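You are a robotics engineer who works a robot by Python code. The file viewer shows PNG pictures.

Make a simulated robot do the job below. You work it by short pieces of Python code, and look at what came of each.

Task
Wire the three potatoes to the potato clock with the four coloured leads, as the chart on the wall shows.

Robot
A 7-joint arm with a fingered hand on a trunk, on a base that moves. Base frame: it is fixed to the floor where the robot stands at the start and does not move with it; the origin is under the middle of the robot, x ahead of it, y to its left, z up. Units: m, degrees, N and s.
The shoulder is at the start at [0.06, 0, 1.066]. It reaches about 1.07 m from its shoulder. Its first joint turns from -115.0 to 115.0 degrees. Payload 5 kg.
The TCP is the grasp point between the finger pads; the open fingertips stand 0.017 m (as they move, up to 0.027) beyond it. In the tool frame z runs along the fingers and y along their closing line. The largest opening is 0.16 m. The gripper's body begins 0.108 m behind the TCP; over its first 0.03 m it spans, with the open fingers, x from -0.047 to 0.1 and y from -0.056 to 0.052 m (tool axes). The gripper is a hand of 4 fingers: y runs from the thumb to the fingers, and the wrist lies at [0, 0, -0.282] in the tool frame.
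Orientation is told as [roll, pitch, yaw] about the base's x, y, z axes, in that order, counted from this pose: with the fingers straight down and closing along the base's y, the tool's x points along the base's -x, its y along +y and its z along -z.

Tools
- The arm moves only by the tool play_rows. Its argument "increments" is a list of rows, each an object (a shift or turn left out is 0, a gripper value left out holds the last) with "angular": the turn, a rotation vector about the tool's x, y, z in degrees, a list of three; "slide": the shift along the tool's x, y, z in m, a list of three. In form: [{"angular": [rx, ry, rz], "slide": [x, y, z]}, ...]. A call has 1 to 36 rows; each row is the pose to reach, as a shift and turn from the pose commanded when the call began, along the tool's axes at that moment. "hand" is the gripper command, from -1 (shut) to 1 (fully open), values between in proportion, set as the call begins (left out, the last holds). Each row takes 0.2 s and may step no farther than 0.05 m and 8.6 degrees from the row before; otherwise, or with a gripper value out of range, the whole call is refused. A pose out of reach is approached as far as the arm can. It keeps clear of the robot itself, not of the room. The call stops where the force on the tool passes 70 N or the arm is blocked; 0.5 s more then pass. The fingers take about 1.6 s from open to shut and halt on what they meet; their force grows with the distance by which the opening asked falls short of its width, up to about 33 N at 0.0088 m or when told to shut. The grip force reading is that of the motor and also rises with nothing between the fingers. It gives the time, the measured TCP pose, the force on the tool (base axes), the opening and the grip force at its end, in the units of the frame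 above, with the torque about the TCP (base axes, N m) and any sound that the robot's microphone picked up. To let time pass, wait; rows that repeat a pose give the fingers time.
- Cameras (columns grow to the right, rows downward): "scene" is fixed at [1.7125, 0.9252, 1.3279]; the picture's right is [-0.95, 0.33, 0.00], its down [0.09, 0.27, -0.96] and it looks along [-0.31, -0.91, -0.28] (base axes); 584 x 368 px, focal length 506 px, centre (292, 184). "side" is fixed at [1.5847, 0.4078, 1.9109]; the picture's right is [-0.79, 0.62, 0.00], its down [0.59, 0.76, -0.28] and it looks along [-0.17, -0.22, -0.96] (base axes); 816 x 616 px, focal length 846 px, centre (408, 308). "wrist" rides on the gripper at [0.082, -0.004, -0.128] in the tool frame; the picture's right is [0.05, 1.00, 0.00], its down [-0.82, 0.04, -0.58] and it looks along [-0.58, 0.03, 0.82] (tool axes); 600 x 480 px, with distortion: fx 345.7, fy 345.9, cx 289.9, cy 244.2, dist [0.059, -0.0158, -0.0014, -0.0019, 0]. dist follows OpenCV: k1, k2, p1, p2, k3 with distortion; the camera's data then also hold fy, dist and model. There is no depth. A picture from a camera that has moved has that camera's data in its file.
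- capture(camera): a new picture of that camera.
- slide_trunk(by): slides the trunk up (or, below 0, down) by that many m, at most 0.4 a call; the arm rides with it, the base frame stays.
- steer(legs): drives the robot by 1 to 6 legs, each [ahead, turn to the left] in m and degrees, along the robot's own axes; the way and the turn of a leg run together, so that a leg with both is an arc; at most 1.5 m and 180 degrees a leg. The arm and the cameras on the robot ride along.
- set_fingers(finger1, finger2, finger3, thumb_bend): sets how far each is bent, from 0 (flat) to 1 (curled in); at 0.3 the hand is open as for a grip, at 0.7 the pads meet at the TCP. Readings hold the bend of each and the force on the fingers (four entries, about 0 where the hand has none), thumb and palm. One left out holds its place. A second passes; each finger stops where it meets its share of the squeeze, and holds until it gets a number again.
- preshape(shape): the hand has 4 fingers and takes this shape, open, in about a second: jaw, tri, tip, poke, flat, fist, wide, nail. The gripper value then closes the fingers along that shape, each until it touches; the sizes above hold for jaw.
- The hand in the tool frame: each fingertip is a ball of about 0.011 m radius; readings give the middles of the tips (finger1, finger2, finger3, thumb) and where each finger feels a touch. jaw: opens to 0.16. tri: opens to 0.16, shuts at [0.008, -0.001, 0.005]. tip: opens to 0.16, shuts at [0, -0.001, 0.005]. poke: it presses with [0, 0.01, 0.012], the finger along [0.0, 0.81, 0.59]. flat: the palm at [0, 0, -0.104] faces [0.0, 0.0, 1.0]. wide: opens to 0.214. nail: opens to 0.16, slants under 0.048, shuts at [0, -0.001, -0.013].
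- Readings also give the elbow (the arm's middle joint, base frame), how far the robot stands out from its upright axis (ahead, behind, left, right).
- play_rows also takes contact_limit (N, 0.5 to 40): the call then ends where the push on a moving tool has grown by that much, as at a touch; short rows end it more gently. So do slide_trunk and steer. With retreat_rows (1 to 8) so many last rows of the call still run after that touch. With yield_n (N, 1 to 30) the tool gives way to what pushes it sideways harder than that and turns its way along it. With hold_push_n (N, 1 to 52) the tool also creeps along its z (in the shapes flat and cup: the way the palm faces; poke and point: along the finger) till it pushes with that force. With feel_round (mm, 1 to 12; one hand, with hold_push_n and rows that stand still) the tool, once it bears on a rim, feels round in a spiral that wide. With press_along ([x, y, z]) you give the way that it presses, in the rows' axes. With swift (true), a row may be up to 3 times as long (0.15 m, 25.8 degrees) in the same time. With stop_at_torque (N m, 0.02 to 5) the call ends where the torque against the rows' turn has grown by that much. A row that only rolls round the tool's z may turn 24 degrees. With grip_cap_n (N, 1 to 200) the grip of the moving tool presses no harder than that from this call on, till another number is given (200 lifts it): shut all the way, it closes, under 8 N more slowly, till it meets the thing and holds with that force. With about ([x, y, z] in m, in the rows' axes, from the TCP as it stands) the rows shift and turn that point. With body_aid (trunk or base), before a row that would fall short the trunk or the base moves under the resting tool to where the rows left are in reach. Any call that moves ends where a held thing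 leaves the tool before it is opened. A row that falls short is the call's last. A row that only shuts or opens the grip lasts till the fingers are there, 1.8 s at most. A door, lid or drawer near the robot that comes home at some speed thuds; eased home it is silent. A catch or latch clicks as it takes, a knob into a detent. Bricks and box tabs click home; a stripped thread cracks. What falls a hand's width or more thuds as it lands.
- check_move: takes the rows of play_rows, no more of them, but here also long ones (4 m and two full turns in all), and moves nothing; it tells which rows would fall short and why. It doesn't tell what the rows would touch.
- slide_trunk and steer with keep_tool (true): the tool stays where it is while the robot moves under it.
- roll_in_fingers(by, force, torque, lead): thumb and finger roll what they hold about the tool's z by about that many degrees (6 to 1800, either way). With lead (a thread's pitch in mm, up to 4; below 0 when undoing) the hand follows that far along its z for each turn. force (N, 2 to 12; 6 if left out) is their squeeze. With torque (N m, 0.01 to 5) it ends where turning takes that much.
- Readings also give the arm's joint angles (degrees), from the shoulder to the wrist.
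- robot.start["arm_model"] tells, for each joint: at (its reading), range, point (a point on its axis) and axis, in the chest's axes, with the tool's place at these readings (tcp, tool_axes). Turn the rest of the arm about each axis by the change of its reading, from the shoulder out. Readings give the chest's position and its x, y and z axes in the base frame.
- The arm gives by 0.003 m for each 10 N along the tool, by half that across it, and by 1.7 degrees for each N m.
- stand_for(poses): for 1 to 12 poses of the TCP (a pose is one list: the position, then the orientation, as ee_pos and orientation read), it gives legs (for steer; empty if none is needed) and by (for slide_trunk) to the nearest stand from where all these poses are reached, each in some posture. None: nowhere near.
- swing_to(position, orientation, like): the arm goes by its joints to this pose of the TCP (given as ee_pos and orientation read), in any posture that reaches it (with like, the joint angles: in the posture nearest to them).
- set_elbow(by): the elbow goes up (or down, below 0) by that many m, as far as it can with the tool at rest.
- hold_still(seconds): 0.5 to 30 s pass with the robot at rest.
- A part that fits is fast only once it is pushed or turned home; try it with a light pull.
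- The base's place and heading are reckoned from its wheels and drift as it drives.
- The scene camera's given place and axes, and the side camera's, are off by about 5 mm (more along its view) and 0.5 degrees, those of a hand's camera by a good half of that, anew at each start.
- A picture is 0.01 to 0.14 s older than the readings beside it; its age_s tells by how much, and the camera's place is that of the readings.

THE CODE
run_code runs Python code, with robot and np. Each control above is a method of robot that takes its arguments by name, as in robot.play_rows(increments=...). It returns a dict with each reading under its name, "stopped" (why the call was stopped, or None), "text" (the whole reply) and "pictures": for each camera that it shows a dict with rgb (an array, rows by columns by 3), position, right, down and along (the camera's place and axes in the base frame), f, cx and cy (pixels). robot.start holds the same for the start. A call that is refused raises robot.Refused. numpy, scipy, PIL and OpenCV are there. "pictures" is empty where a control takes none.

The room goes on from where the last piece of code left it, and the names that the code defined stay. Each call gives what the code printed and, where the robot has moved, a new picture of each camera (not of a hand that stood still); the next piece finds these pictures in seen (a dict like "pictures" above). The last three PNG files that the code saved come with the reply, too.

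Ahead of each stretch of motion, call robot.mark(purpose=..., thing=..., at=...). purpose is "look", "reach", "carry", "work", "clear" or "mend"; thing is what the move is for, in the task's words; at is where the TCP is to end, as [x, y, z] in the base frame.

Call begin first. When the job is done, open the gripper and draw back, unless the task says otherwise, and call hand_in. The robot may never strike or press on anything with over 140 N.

Request:
begin()

```text
The code runs in /workdir/runs/start0.
clock: 0.0
ee_pos: [0.5325, -0.1194, 1.0605]
orientation: [0.0, 0.0, 0.0]
wrist_force: [0.8, 0.9, 0.0]
moment: [0.01, 0.02, 0.02]
gripper_width: 0.1601
grasp_force: 0.0
shape: jaw
bend: [0.3, 0.3, 0.3, 0.3]
finger forces: [0.0, 0.1, 0.1, 0.0, 0.0, 0.0]
fingertips: [[0.0297, 0.0899, 0.0073], [-0.0001, 0.0904, 0.0067], [-0.0304, 0.09, 0.0072], [-0.0006, -0.0919, 0.0041]]
joint angles: [15.4, 9.7, 1.6, 100.5, -24.0, 82.7, -127.5]
elbow: [0.1608, -0.0248, 1.44]
trunk travel left (down, up): [-0.675, 0.315]
robot x, y, heading: [0.003, 0.002, 0.1]
stands out: [0.598, 0.302, 0.345, 0.345]
chest position: [0.001, -0.0005, 1.0659]
chest axes: [[1.0, 0.0, 0.0], [0.0, 1.0, 0.0], [0.0, 0.0, 1.0]]
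at 0 s; pictures: scene, wrist, side
```

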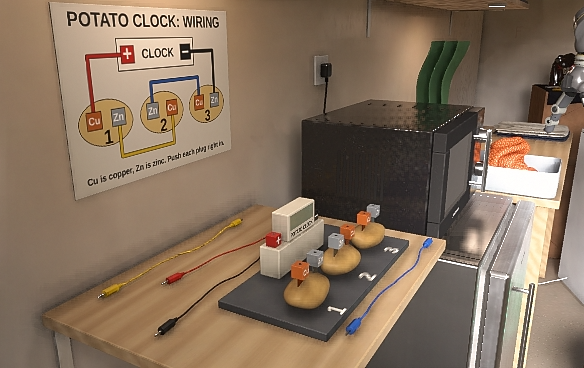

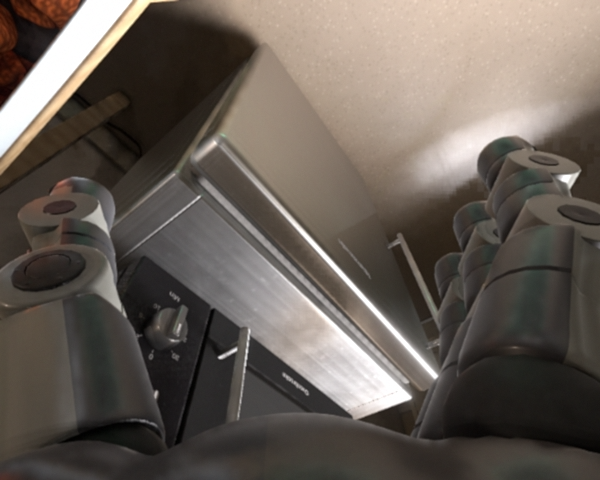

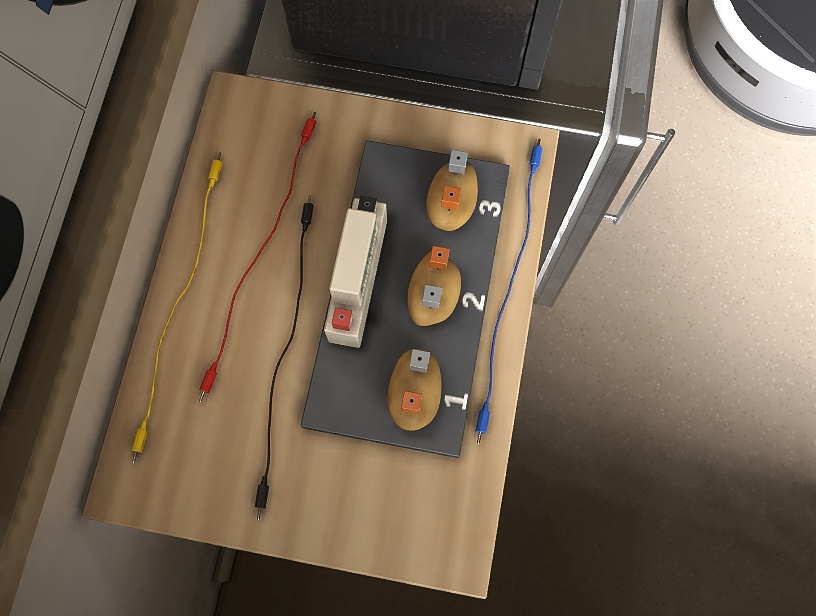

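```python
from PIL import Image
import json
S=robot.start
print(S.keys())
print(S['arm_model'])
for k,v in S['pictures'].items():
    print(k,{a:b for a,b in v.items() if a!='rgb'})
def save(rgb,name,box=None,z=3):
    im=Image.fromarray(np.asarray(rgb).astype('uint8'))
    if box: im=im.crop(box)
    im=im.resize((int(im.width*z),int(im.height*z)),Image.BICUBIC); im.save(name)
P0=S['pictures']
save(P0['scene']['rgb'],'a.png',(30,0,260,210),5)
save(P0['scene']['rgb'],'b.png',(190,180,450,350),5)
save(P0['side']['rgb'],'c.png',(290,120,560,470),4)
```

```text
dict_keys(['stopped', 'text', 'clock', 'ee_pos', 'orientation', 'wrist_force', 'moment', 'gripper_width', 'grasp_force', 'shape', 'bend', 'finger forces', 'fingertips', 'joint angles', 'elbow', 'trunk travel left (down, up)', 'robot x, y, heading', 'stands out', 'chest position', 'chest axes', 'pictures', 'arm_model'])
{'at': [15.43, 9.67, 1.56, 100.53, -24.04, 82.7, -127.55], 'range': [[-112.0, 112.0], [-18.0, 155.0], [-147.0, 147.0], [2.0, 147.0], [-164.0, 164.0], [-164.0, 164.0], [-172.0, 172.0]], 'point': [[0.06, 0.0, -0.0999], [0.06, 0.0, 0.0001], [0.0787, -0.0052, 0.1145], [0.1604, -0.0266, 0.3748], [0.2883, -0.0582, 0.3685], [0.5319, -0.1181, 0.2762], [0.532, -0.1181, 0.2062]], 'axis': [[0.0, 0.0, -1.0], [0.2661, 0.9639, 0.0], [0.1619, -0.0447, 0.9858], [0.2401, 0.9707, 0.0046], [0.9114, -0.2238, -0.3453], [0.5278, 0.6865, -0.5002], [0.0002, -0.0001, -1.0]], 'slides': [False, False, False, False, False, False, False], 'tcp': [0.532, -0.1181, -0.0056], 'tool_axes': [[-1.0, 0.0, -0.0002], [0.0, 1.0, -0.0001], [0.0002, -0.0001, -1.0]]}
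scene {'position': array([1.7125, 0.9252, 1.3279]), 'right': array([-0.9452,  0.3265,  0.    ]), 'down': array([ 0.0918,  0.2659, -0.9596]), 'along': array([-0.3133, -0.9071, -0.2813]), 'f': 505.5, 'cx': 292.0, 'cy': 184.0, 'age_s': 0.019}
wrist {'position': array([ 0.4493, -0.1221,  1.1878]), 'right': array([-5.210e-02,  9.987e-01, -2.000e-04]), 'down': array([0.8147, 0.0426, 0.5782]), 'along': array([ 0.5775,  0.03  , -0.8158]), 'f': 345.7, 'cx': 289.9, 'cy': 244.2, 'fy': 345.9, 'dist': array([ 0.059 , -0.0158, -0.0014, -0.0019,  0.    ]), 'model': 'radial', 'age_s': 0.036}
side {'position': array([1.5847, 0.4078, 1.9109]), 'right': array([-0.7877,  0.6161,  0.    ]), 'down': array([ 0.5914,  0.7561, -0.2803]), 'along': array([-0.1727, -0.2208, -0.9599]), 'f': 846.2, 'cx': 408.0, 'cy': 308.0, 'age_s': 0.049}
at 0 s; pictures: a.png, b.png, c.png
```

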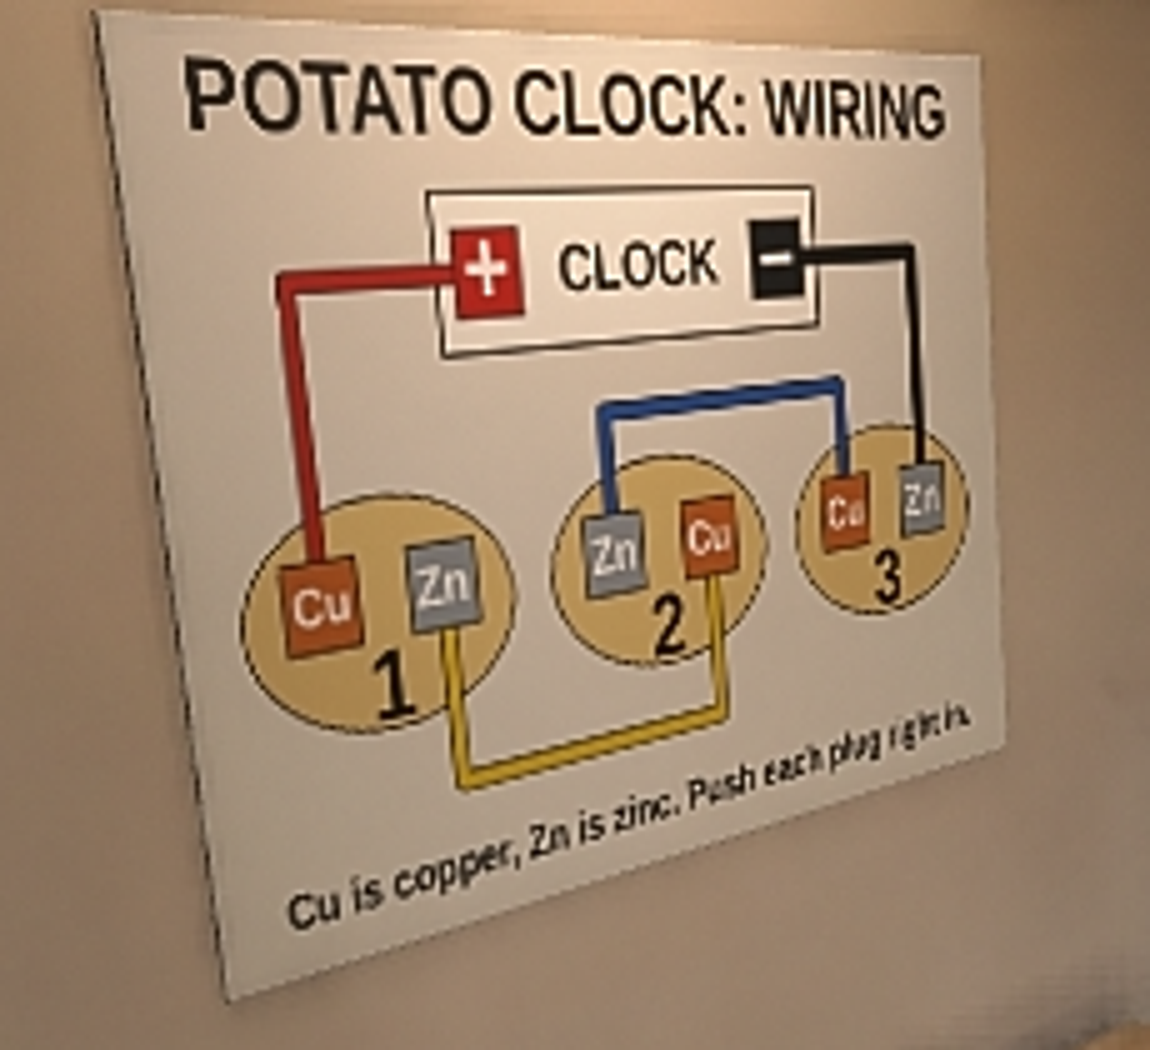

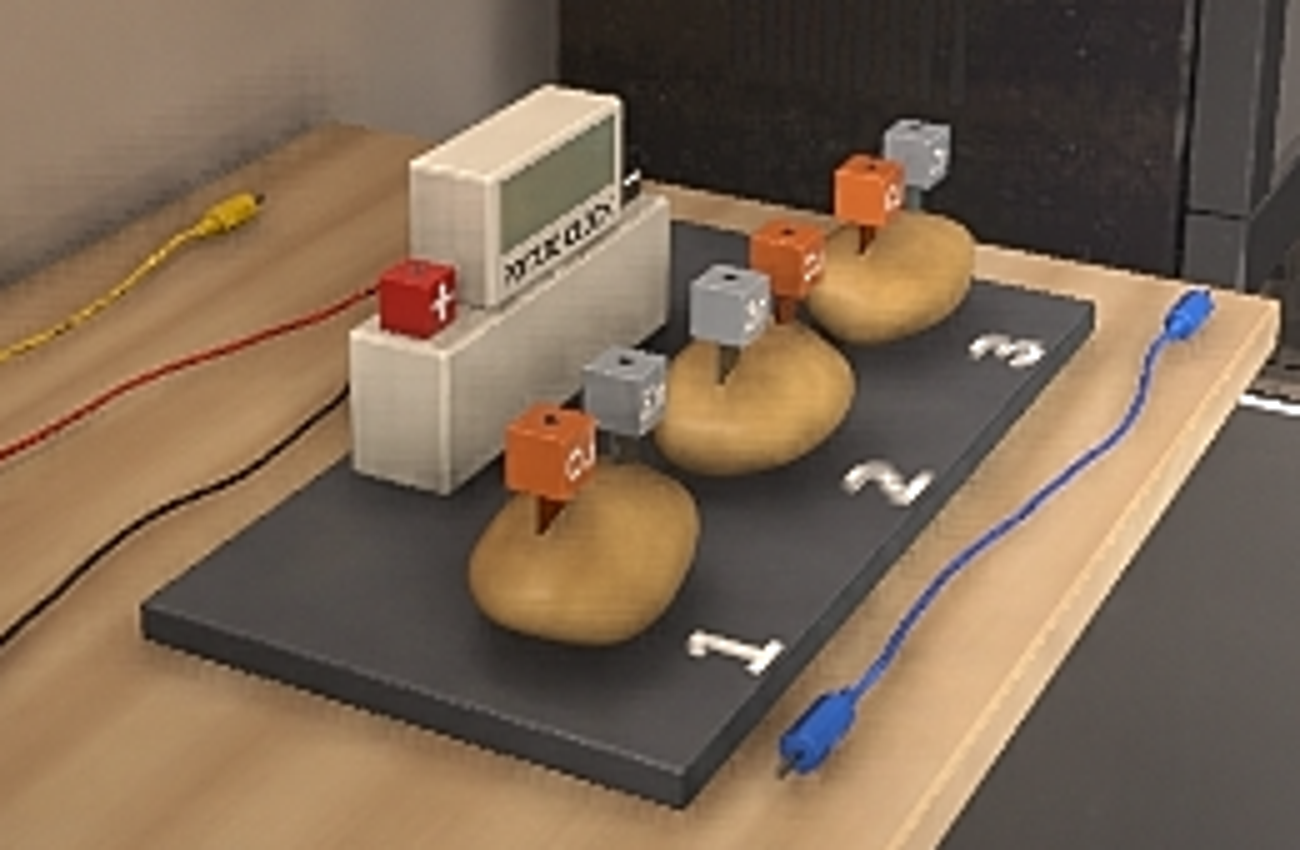

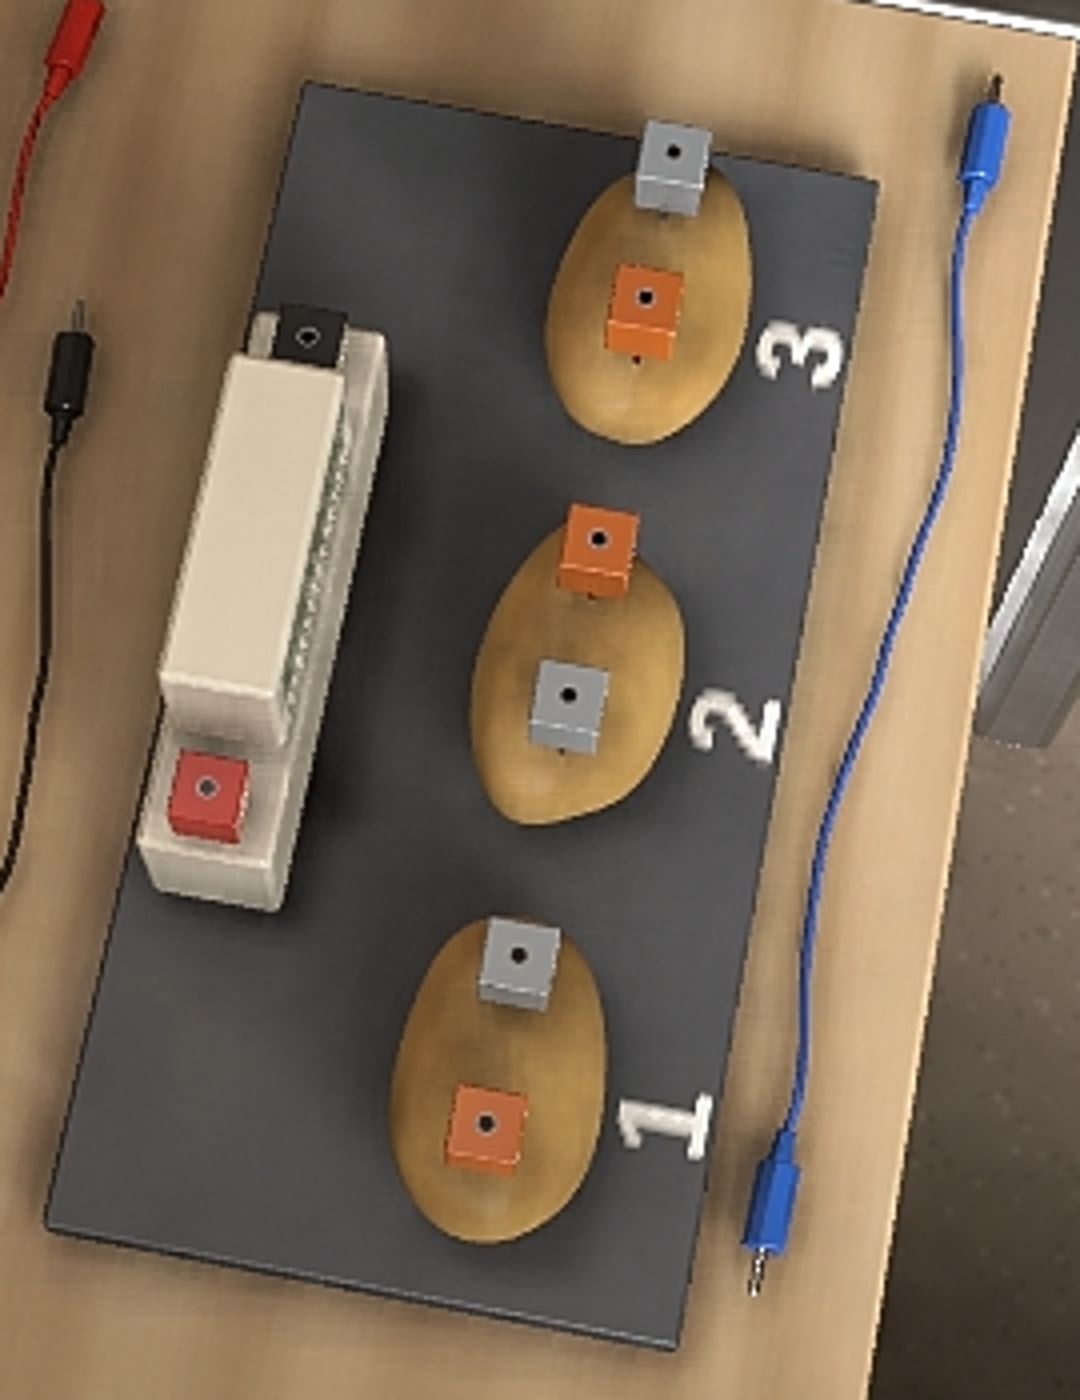

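```python
import cv2
def ray(c,u,v):
    if 'dist' in c and c.get('dist') is not None:
        K=np.array([[c['f'],0,c['cx']],[0,c['fy'],c['cy']],[0,0,1]])
        x,y=cv2.undistortPoints(np.array([[[u,v]]],float),K,np.array(c['dist'],float))[0,0]
    else:
        x=(u-c['cx'])/c['f'];y=(v-c['cy'])/c['f']
    d=np.array(c['along'])+x*np.array(c['right'])+y*np.array(c['down'])
    return np.array(c['position'],float),d/np.linalg.norm(d)
def proj(c,p):
    p=np.asarray(p,float)-c['position']
    q=np.array([p@c['right'],p@c['down'],p@c['along']])
    if 'dist' in c and c.get('dist') is not None:
        K=np.array([[c['f'],0,c['cx']],[0,c['fy'],c['cy']],[0,0,1]])
        return cv2.projectPoints(q[None],np.zeros(3),np.zeros(3),K,np.array(c['dist'],float))[0][0,0]
    return np.array([c['cx']+c['f']*q[0]/q[2],c['cy']+c['f']*q[1]/q[2]])
def tri(rays):
    A=np.zeros((3,3));b=np.zeros(3)
    for o,d in rays:
        M=np.eye(3)-np.outer(d,d);A+=M;b+=M@o
    p=np.linalg.solve(A,b)
    return p,[float(np.linalg.norm(np.cross(p-o,d))) for o,d in rays]
def onz(c,u,v,z):
    o,d=ray(c,u,v);return o+d*(z-o[2])/d[2]
np.set_printoptions(precision=4,suppress=True)
sc=P0['scene'];sd=P0['side']
b=lambda x,y:(190+x/5,180+y/5)
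c=lambda x,y:(290+x/4,120+y/4)
pts={'Cu1':(b(550,419),c(486,1123)),'Zn1':(b(626,361),c(518,955)),'Zn2':(b(730,277),c(568,694)),'Cu2':(b(787,232),c(598,538)),'Cu3':(b(870,167),c(646,296)),'Zn3':(b(917,128),c(673,152)),'plus':(b(417,268),c(207,787)),
'boardFL':(b(685,768),c(678,1345)),'boardBL':(b(142,606),c(47,1222)),'boardFR':(b(1094,303),c(877,183)),'tabFR':(b(1277,302),c(1075,40)),'clkTopFL':(b(497,180),c(273,695)),'clkTopBL':(b(412,160),c(161,680)),'clkTopFR':(b(621,97),c(342,372)),'blueL':(b(818,733),c(772,1205)),'blueR':(b(1190,314),c(985,145))}
for k,(p,q) in pts.items():
    r=tri([ray(sc,*p),ray(sd,*q)]);print(k,r[0],np.round(r[1],4))
save(sd['rgb'],'a.png',(180,95,340,245),7)
save(sd['rgb'],'b.png',(115,350,285,530),6)
save(sc['rgb'],'c.png',(30,190,290,368),5)
```

```text
Cu1 [1.4811 0.2848 1.0058] [0.0021 0.0021]
Zn1 [1.4452 0.2538 1.006 ] [0.0025 0.0025]
Zn2 [1.3882 0.204  1.0072] [0.0025 0.0025]
Cu2 [1.3528 0.1731 1.0075] [0.0025 0.0025]
Cu3 [1.2956 0.1239 1.0083] [0.0025 0.0025]
Zn3 [1.2609 0.094  1.0101] [0.003 0.003]
plus [1.4845 0.1633 1.0077] [0.0019 0.0019]
boardFL [1.4685 0.3594 0.9314] [0.0027 0.0027]
boardBL [1.5916 0.2182 0.9293] [0.0013 0.0013]
boardFR [1.1902 0.1162 0.9357] [0.0033 0.0033]
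tabFR [1.1014 0.1131 0.9227] [0.0036 0.0036]
clkTopFL [1.4567 0.1614 1.0352] [0.0032 0.0032]
clkTopBL [1.4792 0.1398 1.0378] [0.0023 0.0023]
clkTopFR [1.3861 0.0988 1.0379] [0.0023 0.0023]
blueL [1.4204 0.3445 0.9237] [0.0027 0.0027]
blueR [1.1517 0.1255 0.9293] [0.0035 0.0035]
at 0 s; pictures: a.png, b.png, c.png
```

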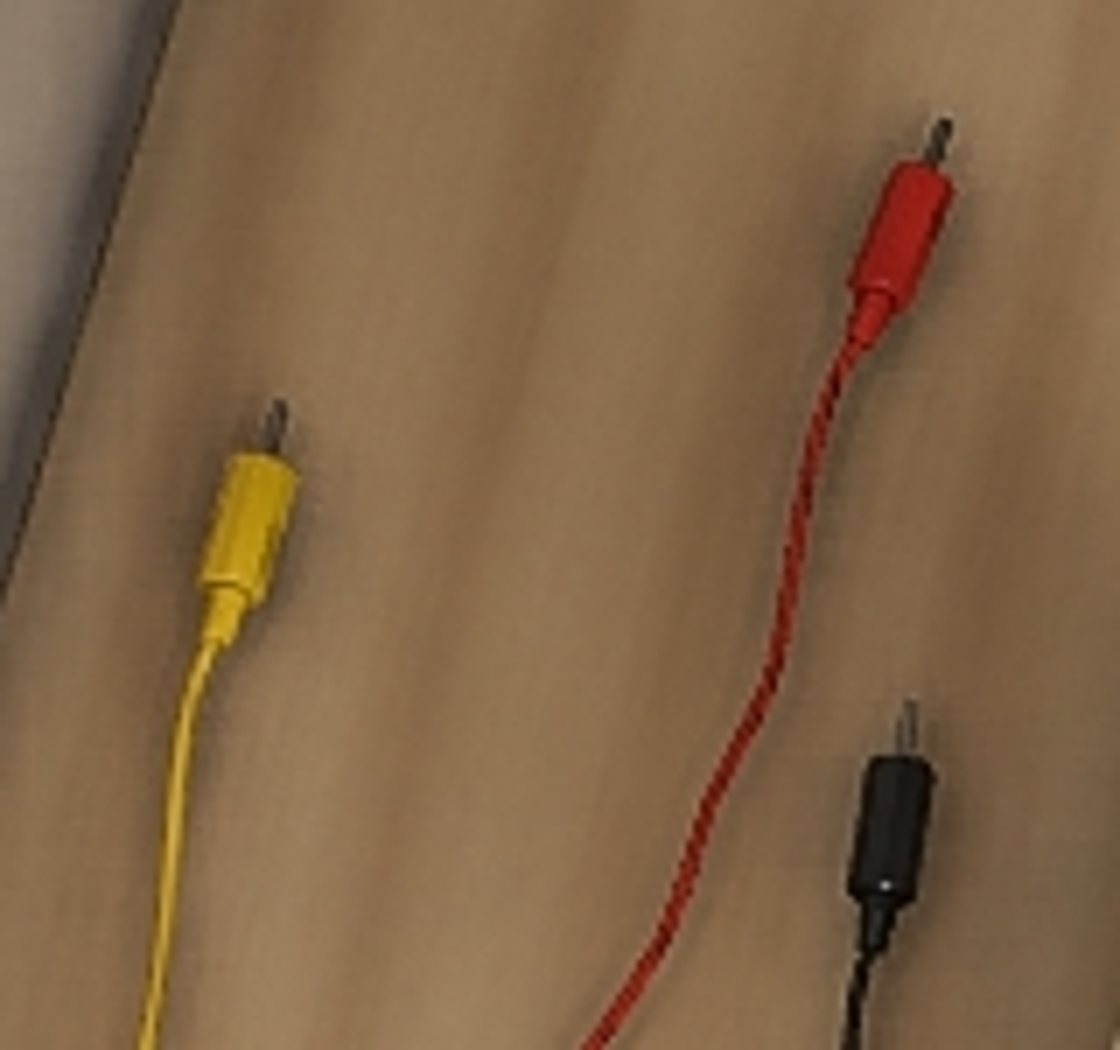

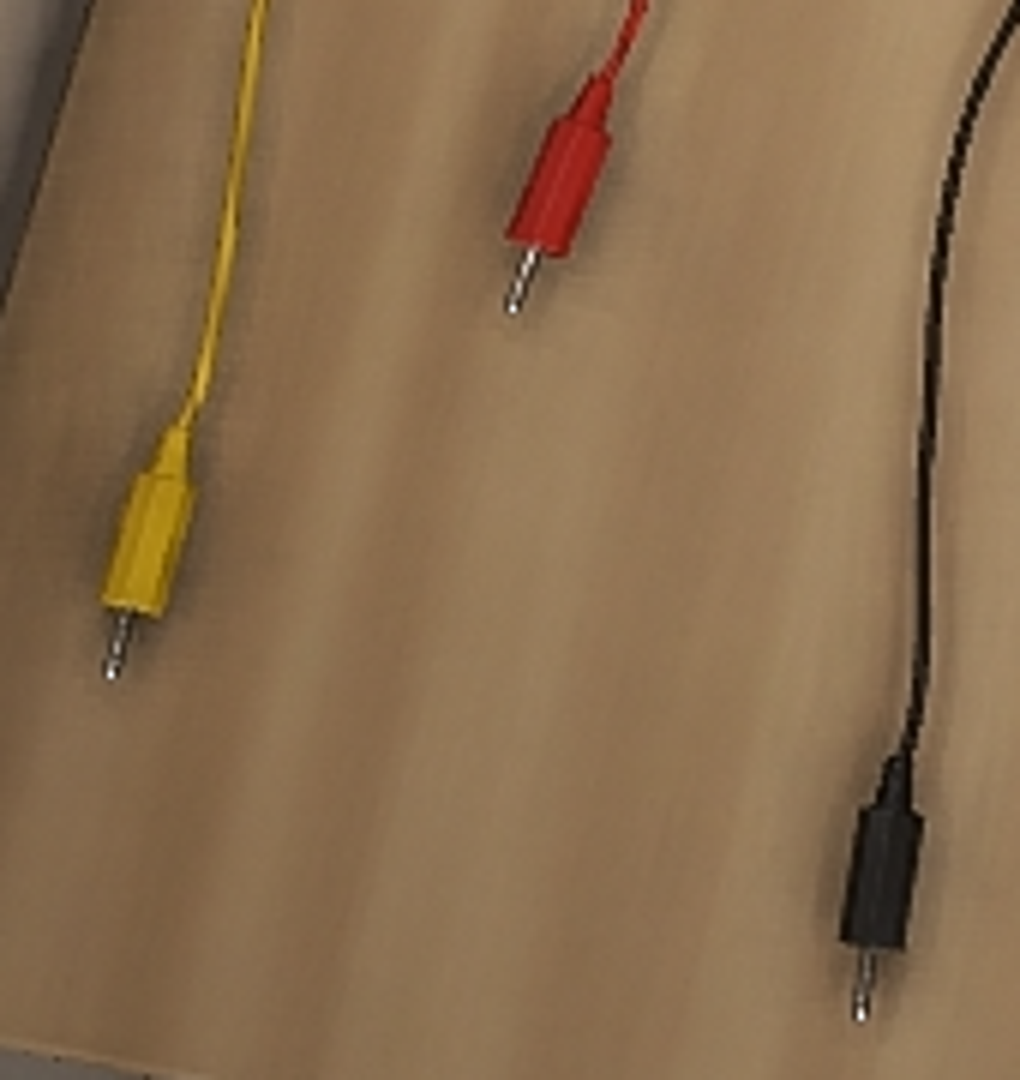

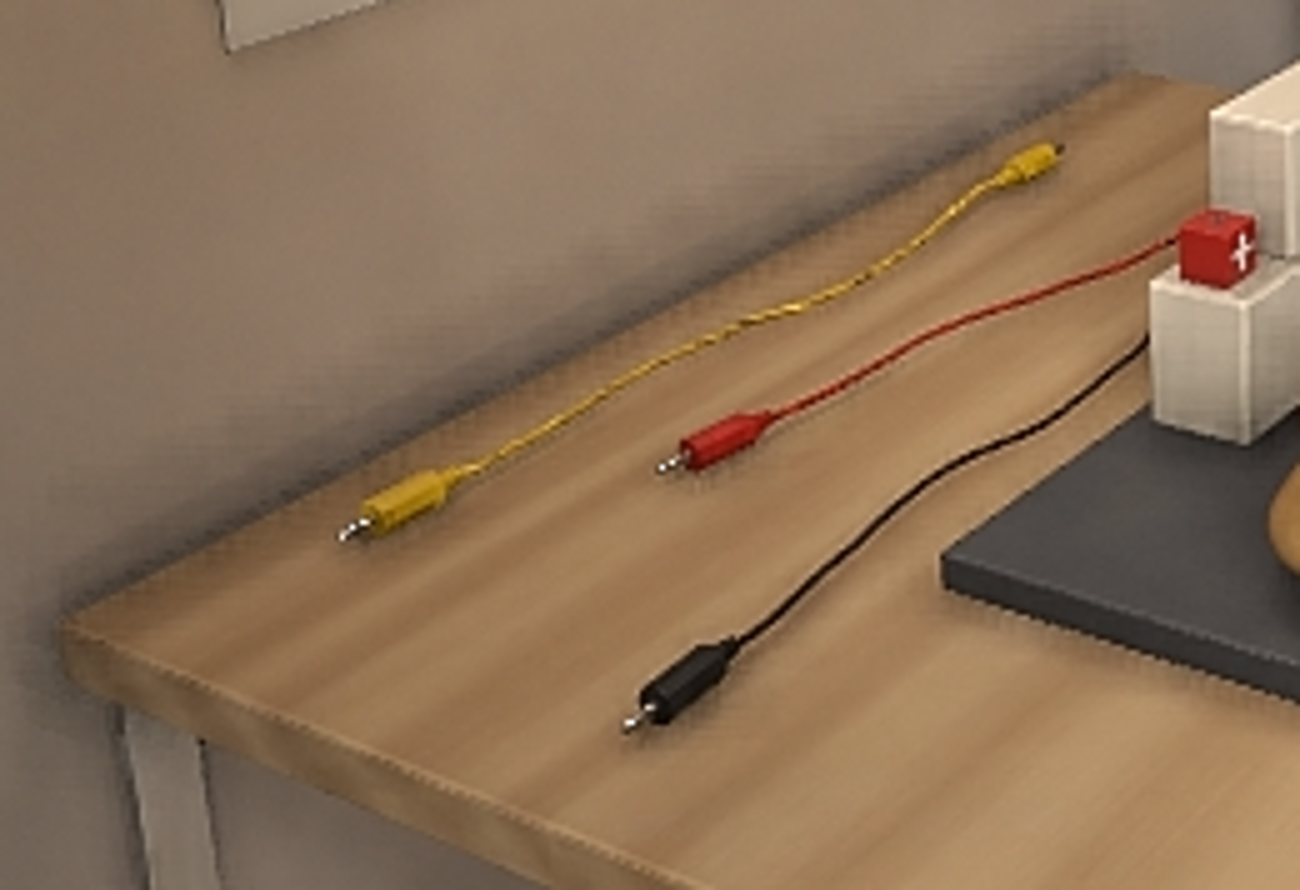

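```python
th=np.radians(41.15)
Lv=np.array([np.cos(th),np.sin(th),0]);Av=np.array([np.sin(th),-np.cos(th),0]);Zv=np.array([0,0,1.])
O=np.array([1.3293,0.2378,0])
def T(p): p=np.asarray(p)-O; return np.array([p@Av,p@Lv,p[2]])
def W(a,l,z): return O+a*Av+l*Lv+z*Zv
for k,(p,q) in pts.items():
    r=tri([ray(sc,*p),ray(sd,*q)]);print(k,T(r[0]))
for k,q in {'tFR':(559,130),'tFL':(486,598),'tBL':(83,517),'tBR':(213,72)}.items(): print(k,T(onz(sd,*q,0.92)))
more={'tBL':((43,315),(83,517)),'tBR':((257,205),(213,72)),'mwFLbot':((440,256),(540,88)),'mwBLbot':((302,228),(293,45)),'frFLtop':((497,272),(640,143)),'handle':((535,288),(672,133))}
for k,(p,q) in more.items():
    r=tri([ray(sc,*p),ray(sd,*q)]);print(k,T(r[0]),r[1])
a=lambda x,y:(180+x/7,95+y/7);b2=lambda x,y:(115+x/6,350+y/6)
plug={'yR':(a(281,400),a(266,458),a(230,590)),'rR':(a(945,118),a(926,170),a(880,295)),'kR':(a(909,700),a(902,760),a(884,895)),
'yL':(b2(111,680),b2(131,610),b2(168,478)),'rL':(b2(511,315),b2(537,247),b2(585,125)),'kL':(b2(860,1022),b2(872,945),b2(892,810)),
'bR':(c(999,75),c(993,103),c(978,182)),'bL':(c(754,1295),c(763,1250),c(780,1162))}
for k,v in plug.items():
    p=[T(onz(sd,*q,0.927)) for q in v];print(k,*p,np.linalg.norm(p[0]-p[1]),np.linalg.norm(p[1]-p[2]))
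print('robot',T([0,0,0]))
save(sc['rgb'],'a.png',(290,0,584,368),4)
save(sd['rgb'],'b.png',(500,0,816,330),4)
save(P0['wrist']['rgb'],'c.png',None,2)
```

```text
Cu1 [0.0645 0.1452 1.0058]
Zn1 [0.0642 0.0978 1.006 ]
Zn2 [0.0642 0.0221 1.0072]
Cu2 [ 0.0642 -0.0249  1.0075]
Cu3 [ 0.0636 -0.1003  1.0083]
Zn3 [ 0.0633 -0.1462  1.0101]
plus [0.1582 0.0678 1.0077]
boardFL [0.0001 0.1848 0.9314]
boardBL [0.1873 0.1846 0.9293]
boardFR [ 0.0001 -0.1848  0.9357]
tabFR [-0.056  -0.2536  0.9227]
clkTopFL [0.1413 0.0456 1.0352]
clkTopBL [0.1724 0.0484 1.0378]
clkTopFR [ 0.142  -0.0487  1.0379]
blueL [-0.0203  0.1388  0.9237]
blueR [-0.0323 -0.2076  0.9293]
tFR [-0.0532 -0.2536  0.92  ]
tFL [-0.0535  0.3328  0.92  ]
tBL [0.4111 0.3327 0.92  ]
tBR [ 0.41   -0.2521  0.92  ]
tBL [0.4124 0.3321 0.9146] [0.0009535438092526253, 0.00095354380925333]
tBR [ 0.4068 -0.2521  0.9227] [0.0026422989470755486, 0.0026422989470752008]
mwFLbot [-0.0267 -0.361   0.8391] [0.0018820324989871095, 0.0018820324989873385]
mwBLbot [ 0.3374 -0.3642  0.8369] [0.0006654526166292888, 0.000665452616629183]
frFLtop [-0.1654 -0.2832  0.8667] [0.004046654523647668, 0.004046654523647549]
handle [-0.2275 -0.3376  0.8201] [0.005639993309386478, 0.005639993309386259]
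yR [ 0.3692 -0.1371  0.927 ] [ 0.369  -0.1252  0.927 ] [ 0.3689 -0.0986  0.927 ] 0.011815295815208923 0.02668586072728726
rR [ 0.2625 -0.2161  0.927 ] [ 0.2636 -0.205   0.927 ] [ 0.2663 -0.1784  0.927 ] 0.01121696455837817 0.026730974184006093
kR [ 0.2433 -0.1006  0.927 ] [ 0.242  -0.0889  0.927 ] [ 0.2394 -0.0629  0.927 ] 0.011708837723596122 0.026117079557532705
yL [0.3691 0.2639 0.927 ] [0.369  0.2504 0.927 ] [0.3689 0.2245 0.927 ] 0.01357171984374532 0.02585120268173525
rL [0.3118 0.1812 0.927 ] [0.3102 0.1671 0.927 ] [0.3071 0.1417 0.927 ] 0.014096234162602821 0.025641271844507575
kL [0.213  0.2989 0.927 ] [0.2142 0.2847 0.927 ] [0.2163 0.2596 0.927 ] 0.01420361215340222 0.025167551998049504
bR [-0.0299 -0.2326  0.927 ] [-0.0295 -0.2224  0.927 ] [-0.0288 -0.1941  0.927 ] 0.01021367718195883 0.02840183784956602
bL [-0.0169  0.1674  0.927 ] [-0.0173  0.1541  0.927 ] [-0.0179  0.1278  0.927 ] 0.013325673315466509 0.026310023766628724
robot [-0.6957 -1.1574  0.    ]
at 0 s; pictures: a.png, b.png, c.png
```

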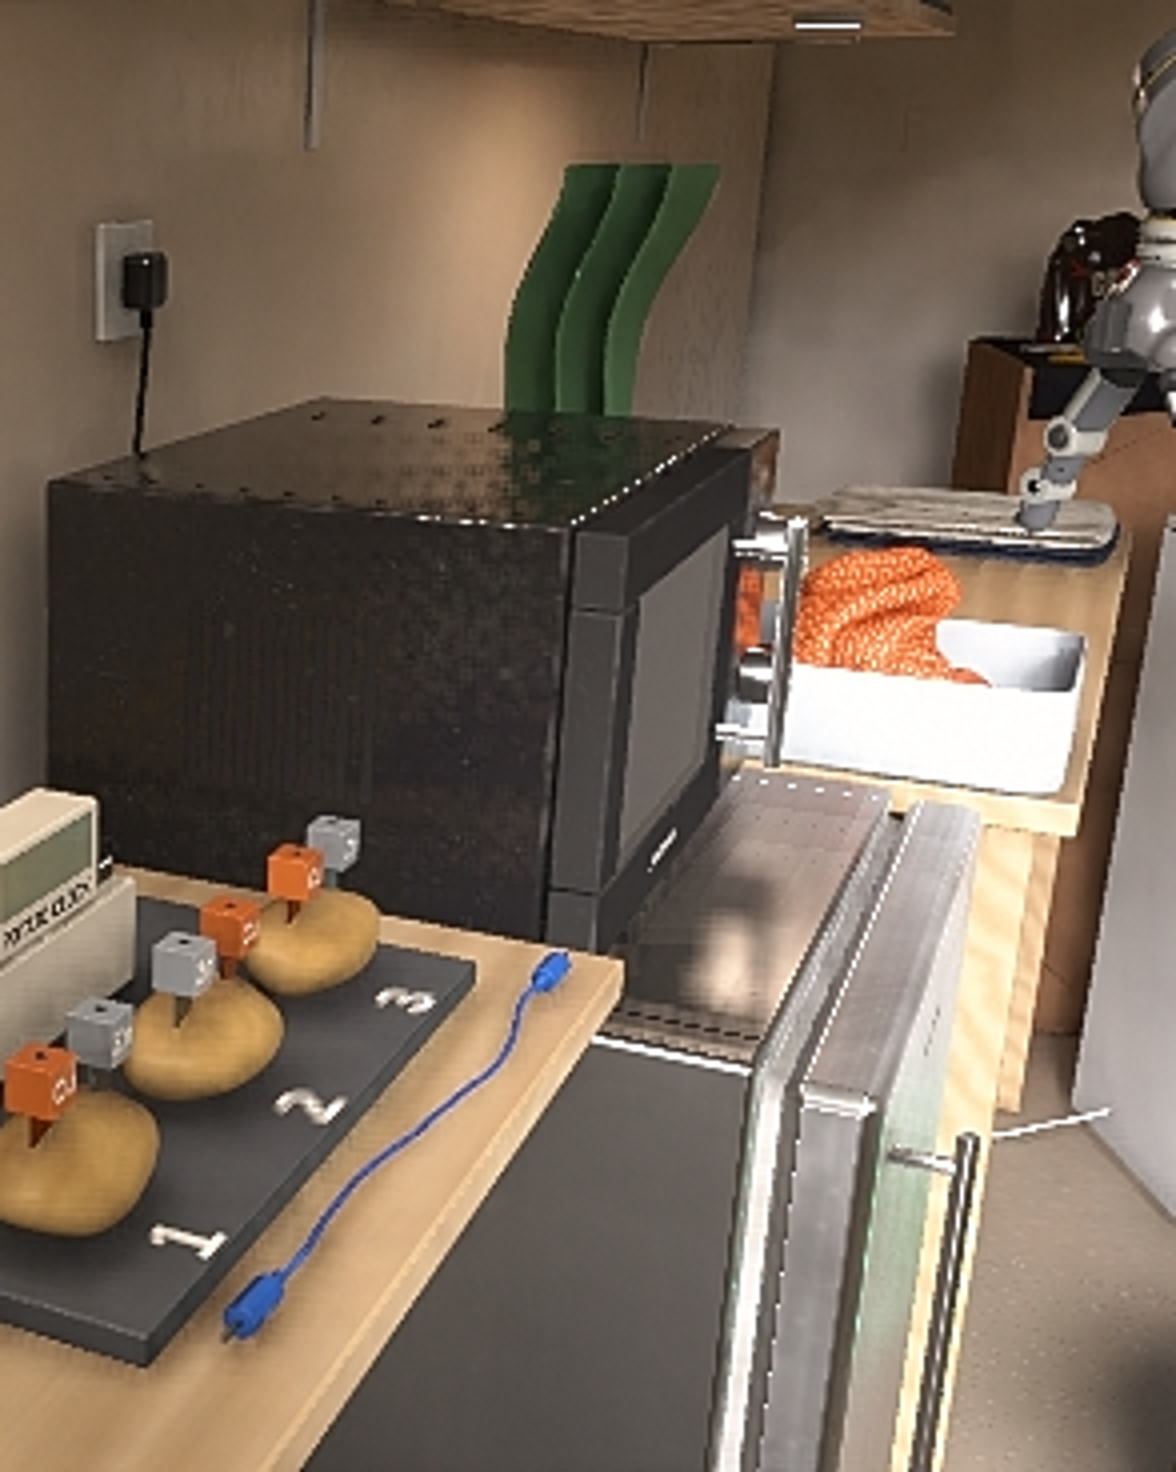

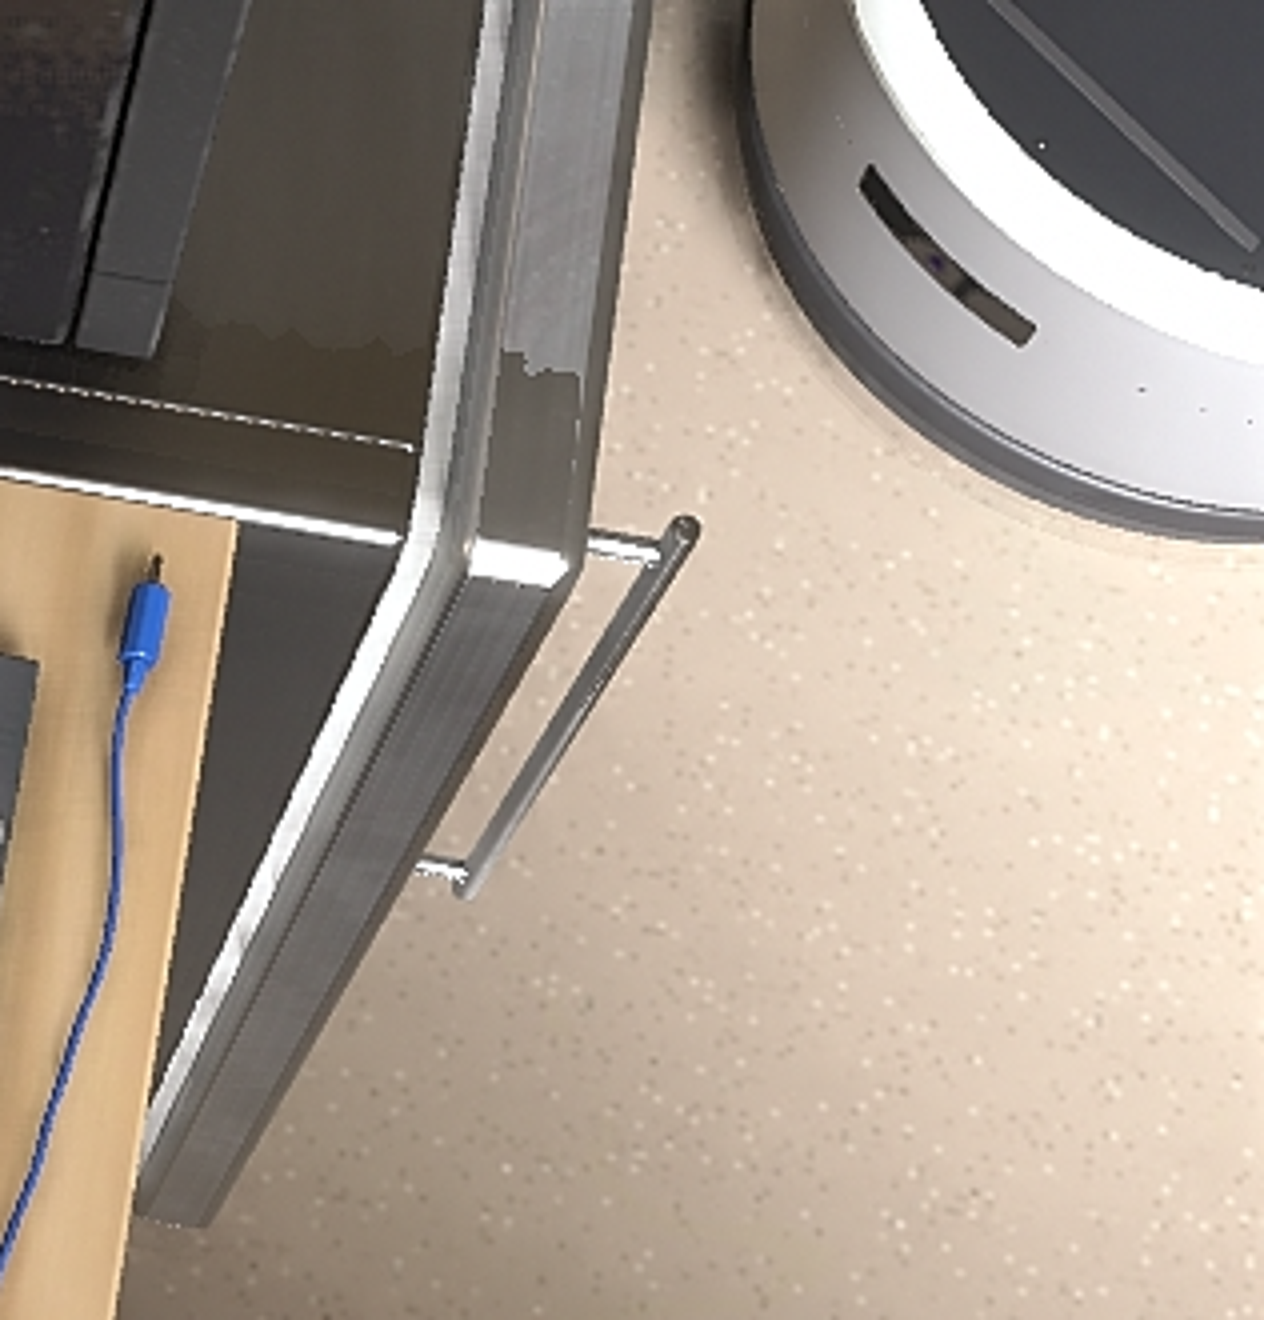

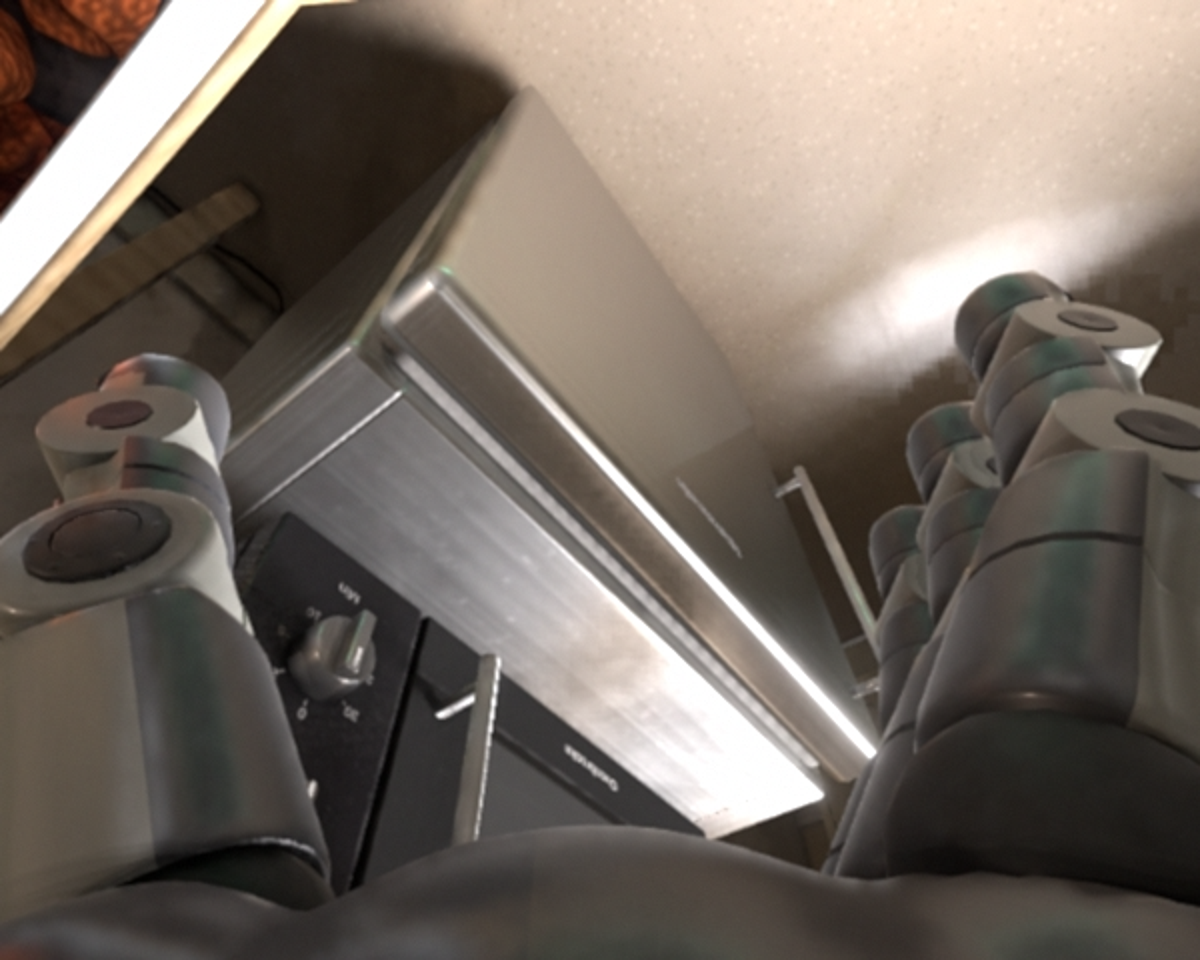

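```python
# wall from chart's bottom edge
o,d1=ray(sd,0,400);_,d2=ray(sd,134,0);n=np.cross(d1,d2)
for uv in [(75.5,200),(231,148.5)]:
    o2,d=ray(sc,*uv);t=((o-o2)@n)/(d@n);print('chart',T(o2+t*d))
def ona(c,u,v,a):
    o,d=ray(c,u,v);t=(a-T(o)[0])/(d@Av);return T(o+t*d)
def onl(c,u,v,l):
    o,d=ray(c,u,v);t=(l-T(o)[1])/(d@Lv);return T(o+t*d)
print('mw top',onl(sc,302,121,-0.362),onl(sc,446,134,-0.362))
for aw in (0.43,0.45):
    print(aw,'outlet',ona(sc,320,70,aw),'bracket',ona(sc,368,37,aw),ona(sc,368,0,aw),ona(sc,450,35,aw),ona(sc,450,11,aw),'shelf rear',ona(sc,387,2,aw),'chart top',ona(sc,49,2,aw),ona(sc,225,11,aw))
for uv in [(816,616),(816,300),(816,140),(490,616),(540,305),(0,616),(215,580)]: print('floor',uv,T(onz(sd,*uv,0)))
for uv in [(584,368),(584,305),(558,275),(530,368)]: print('floor sc',uv,T(onz(sc,*uv,0)))
print(T(sc['position']),T(sd['position']))
save(sd['rgb'],'a.png',(0,0,300,616),2.5)
```

```text
chart [0.4787 0.2011 1.0532]
chart [ 0.4722 -0.2445  1.0611]
mw top [ 0.3373 -0.362   1.1236] [-0.0179 -0.362   1.124 ]
0.43 outlet [ 0.43   -0.642   1.2299] bracket [ 0.43   -1.0172  1.3239] [ 0.43   -1.0032  1.4469] [ 0.43   -2.2458  1.3323] [ 0.43   -2.1994  1.4572] shelf rear [ 0.43   -1.1959  1.4505] chart top [0.43   0.2388 1.3752] [ 0.43   -0.1837  1.3791]
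0.45 outlet [ 0.45   -0.6818  1.227 ] bracket [ 0.45   -1.0678  1.3237] [ 0.45   -1.0534  1.4503] [ 0.45   -2.3317  1.3324] [ 0.45   -2.2839  1.4609] shelf rear [ 0.45   -1.2516  1.454 ] chart top [0.45   0.2243 1.3765] [ 0.45   -0.2103  1.3806]
floor (816, 616) [-0.8355  0.2634  0.    ]
floor (816, 300) [-0.7969 -0.4439  0.    ]
floor (816, 140) [-0.774  -0.8645  0.    ]
floor (490, 616) [-0.1546  0.3935  0.    ]
floor (540, 305) [-0.1592 -0.3095  0.    ]
floor (0, 616) [0.869  0.5891 0.    ]
floor (215, 580) [0.4381 0.4326 0.    ]
floor sc (584, 368) [-0.424  -1.4302  0.    ]
floor sc (584, 305) [-0.4159 -2.0173  0.    ]
floor sc (558, 275) [-0.2799 -2.3309  0.    ]
floor sc (530, 368) [-0.2288 -1.3184  0.    ]
[-0.2654  0.7409  1.3279] [0.0401 0.3042 1.9109]
at 0 s; pictures: a.png
```

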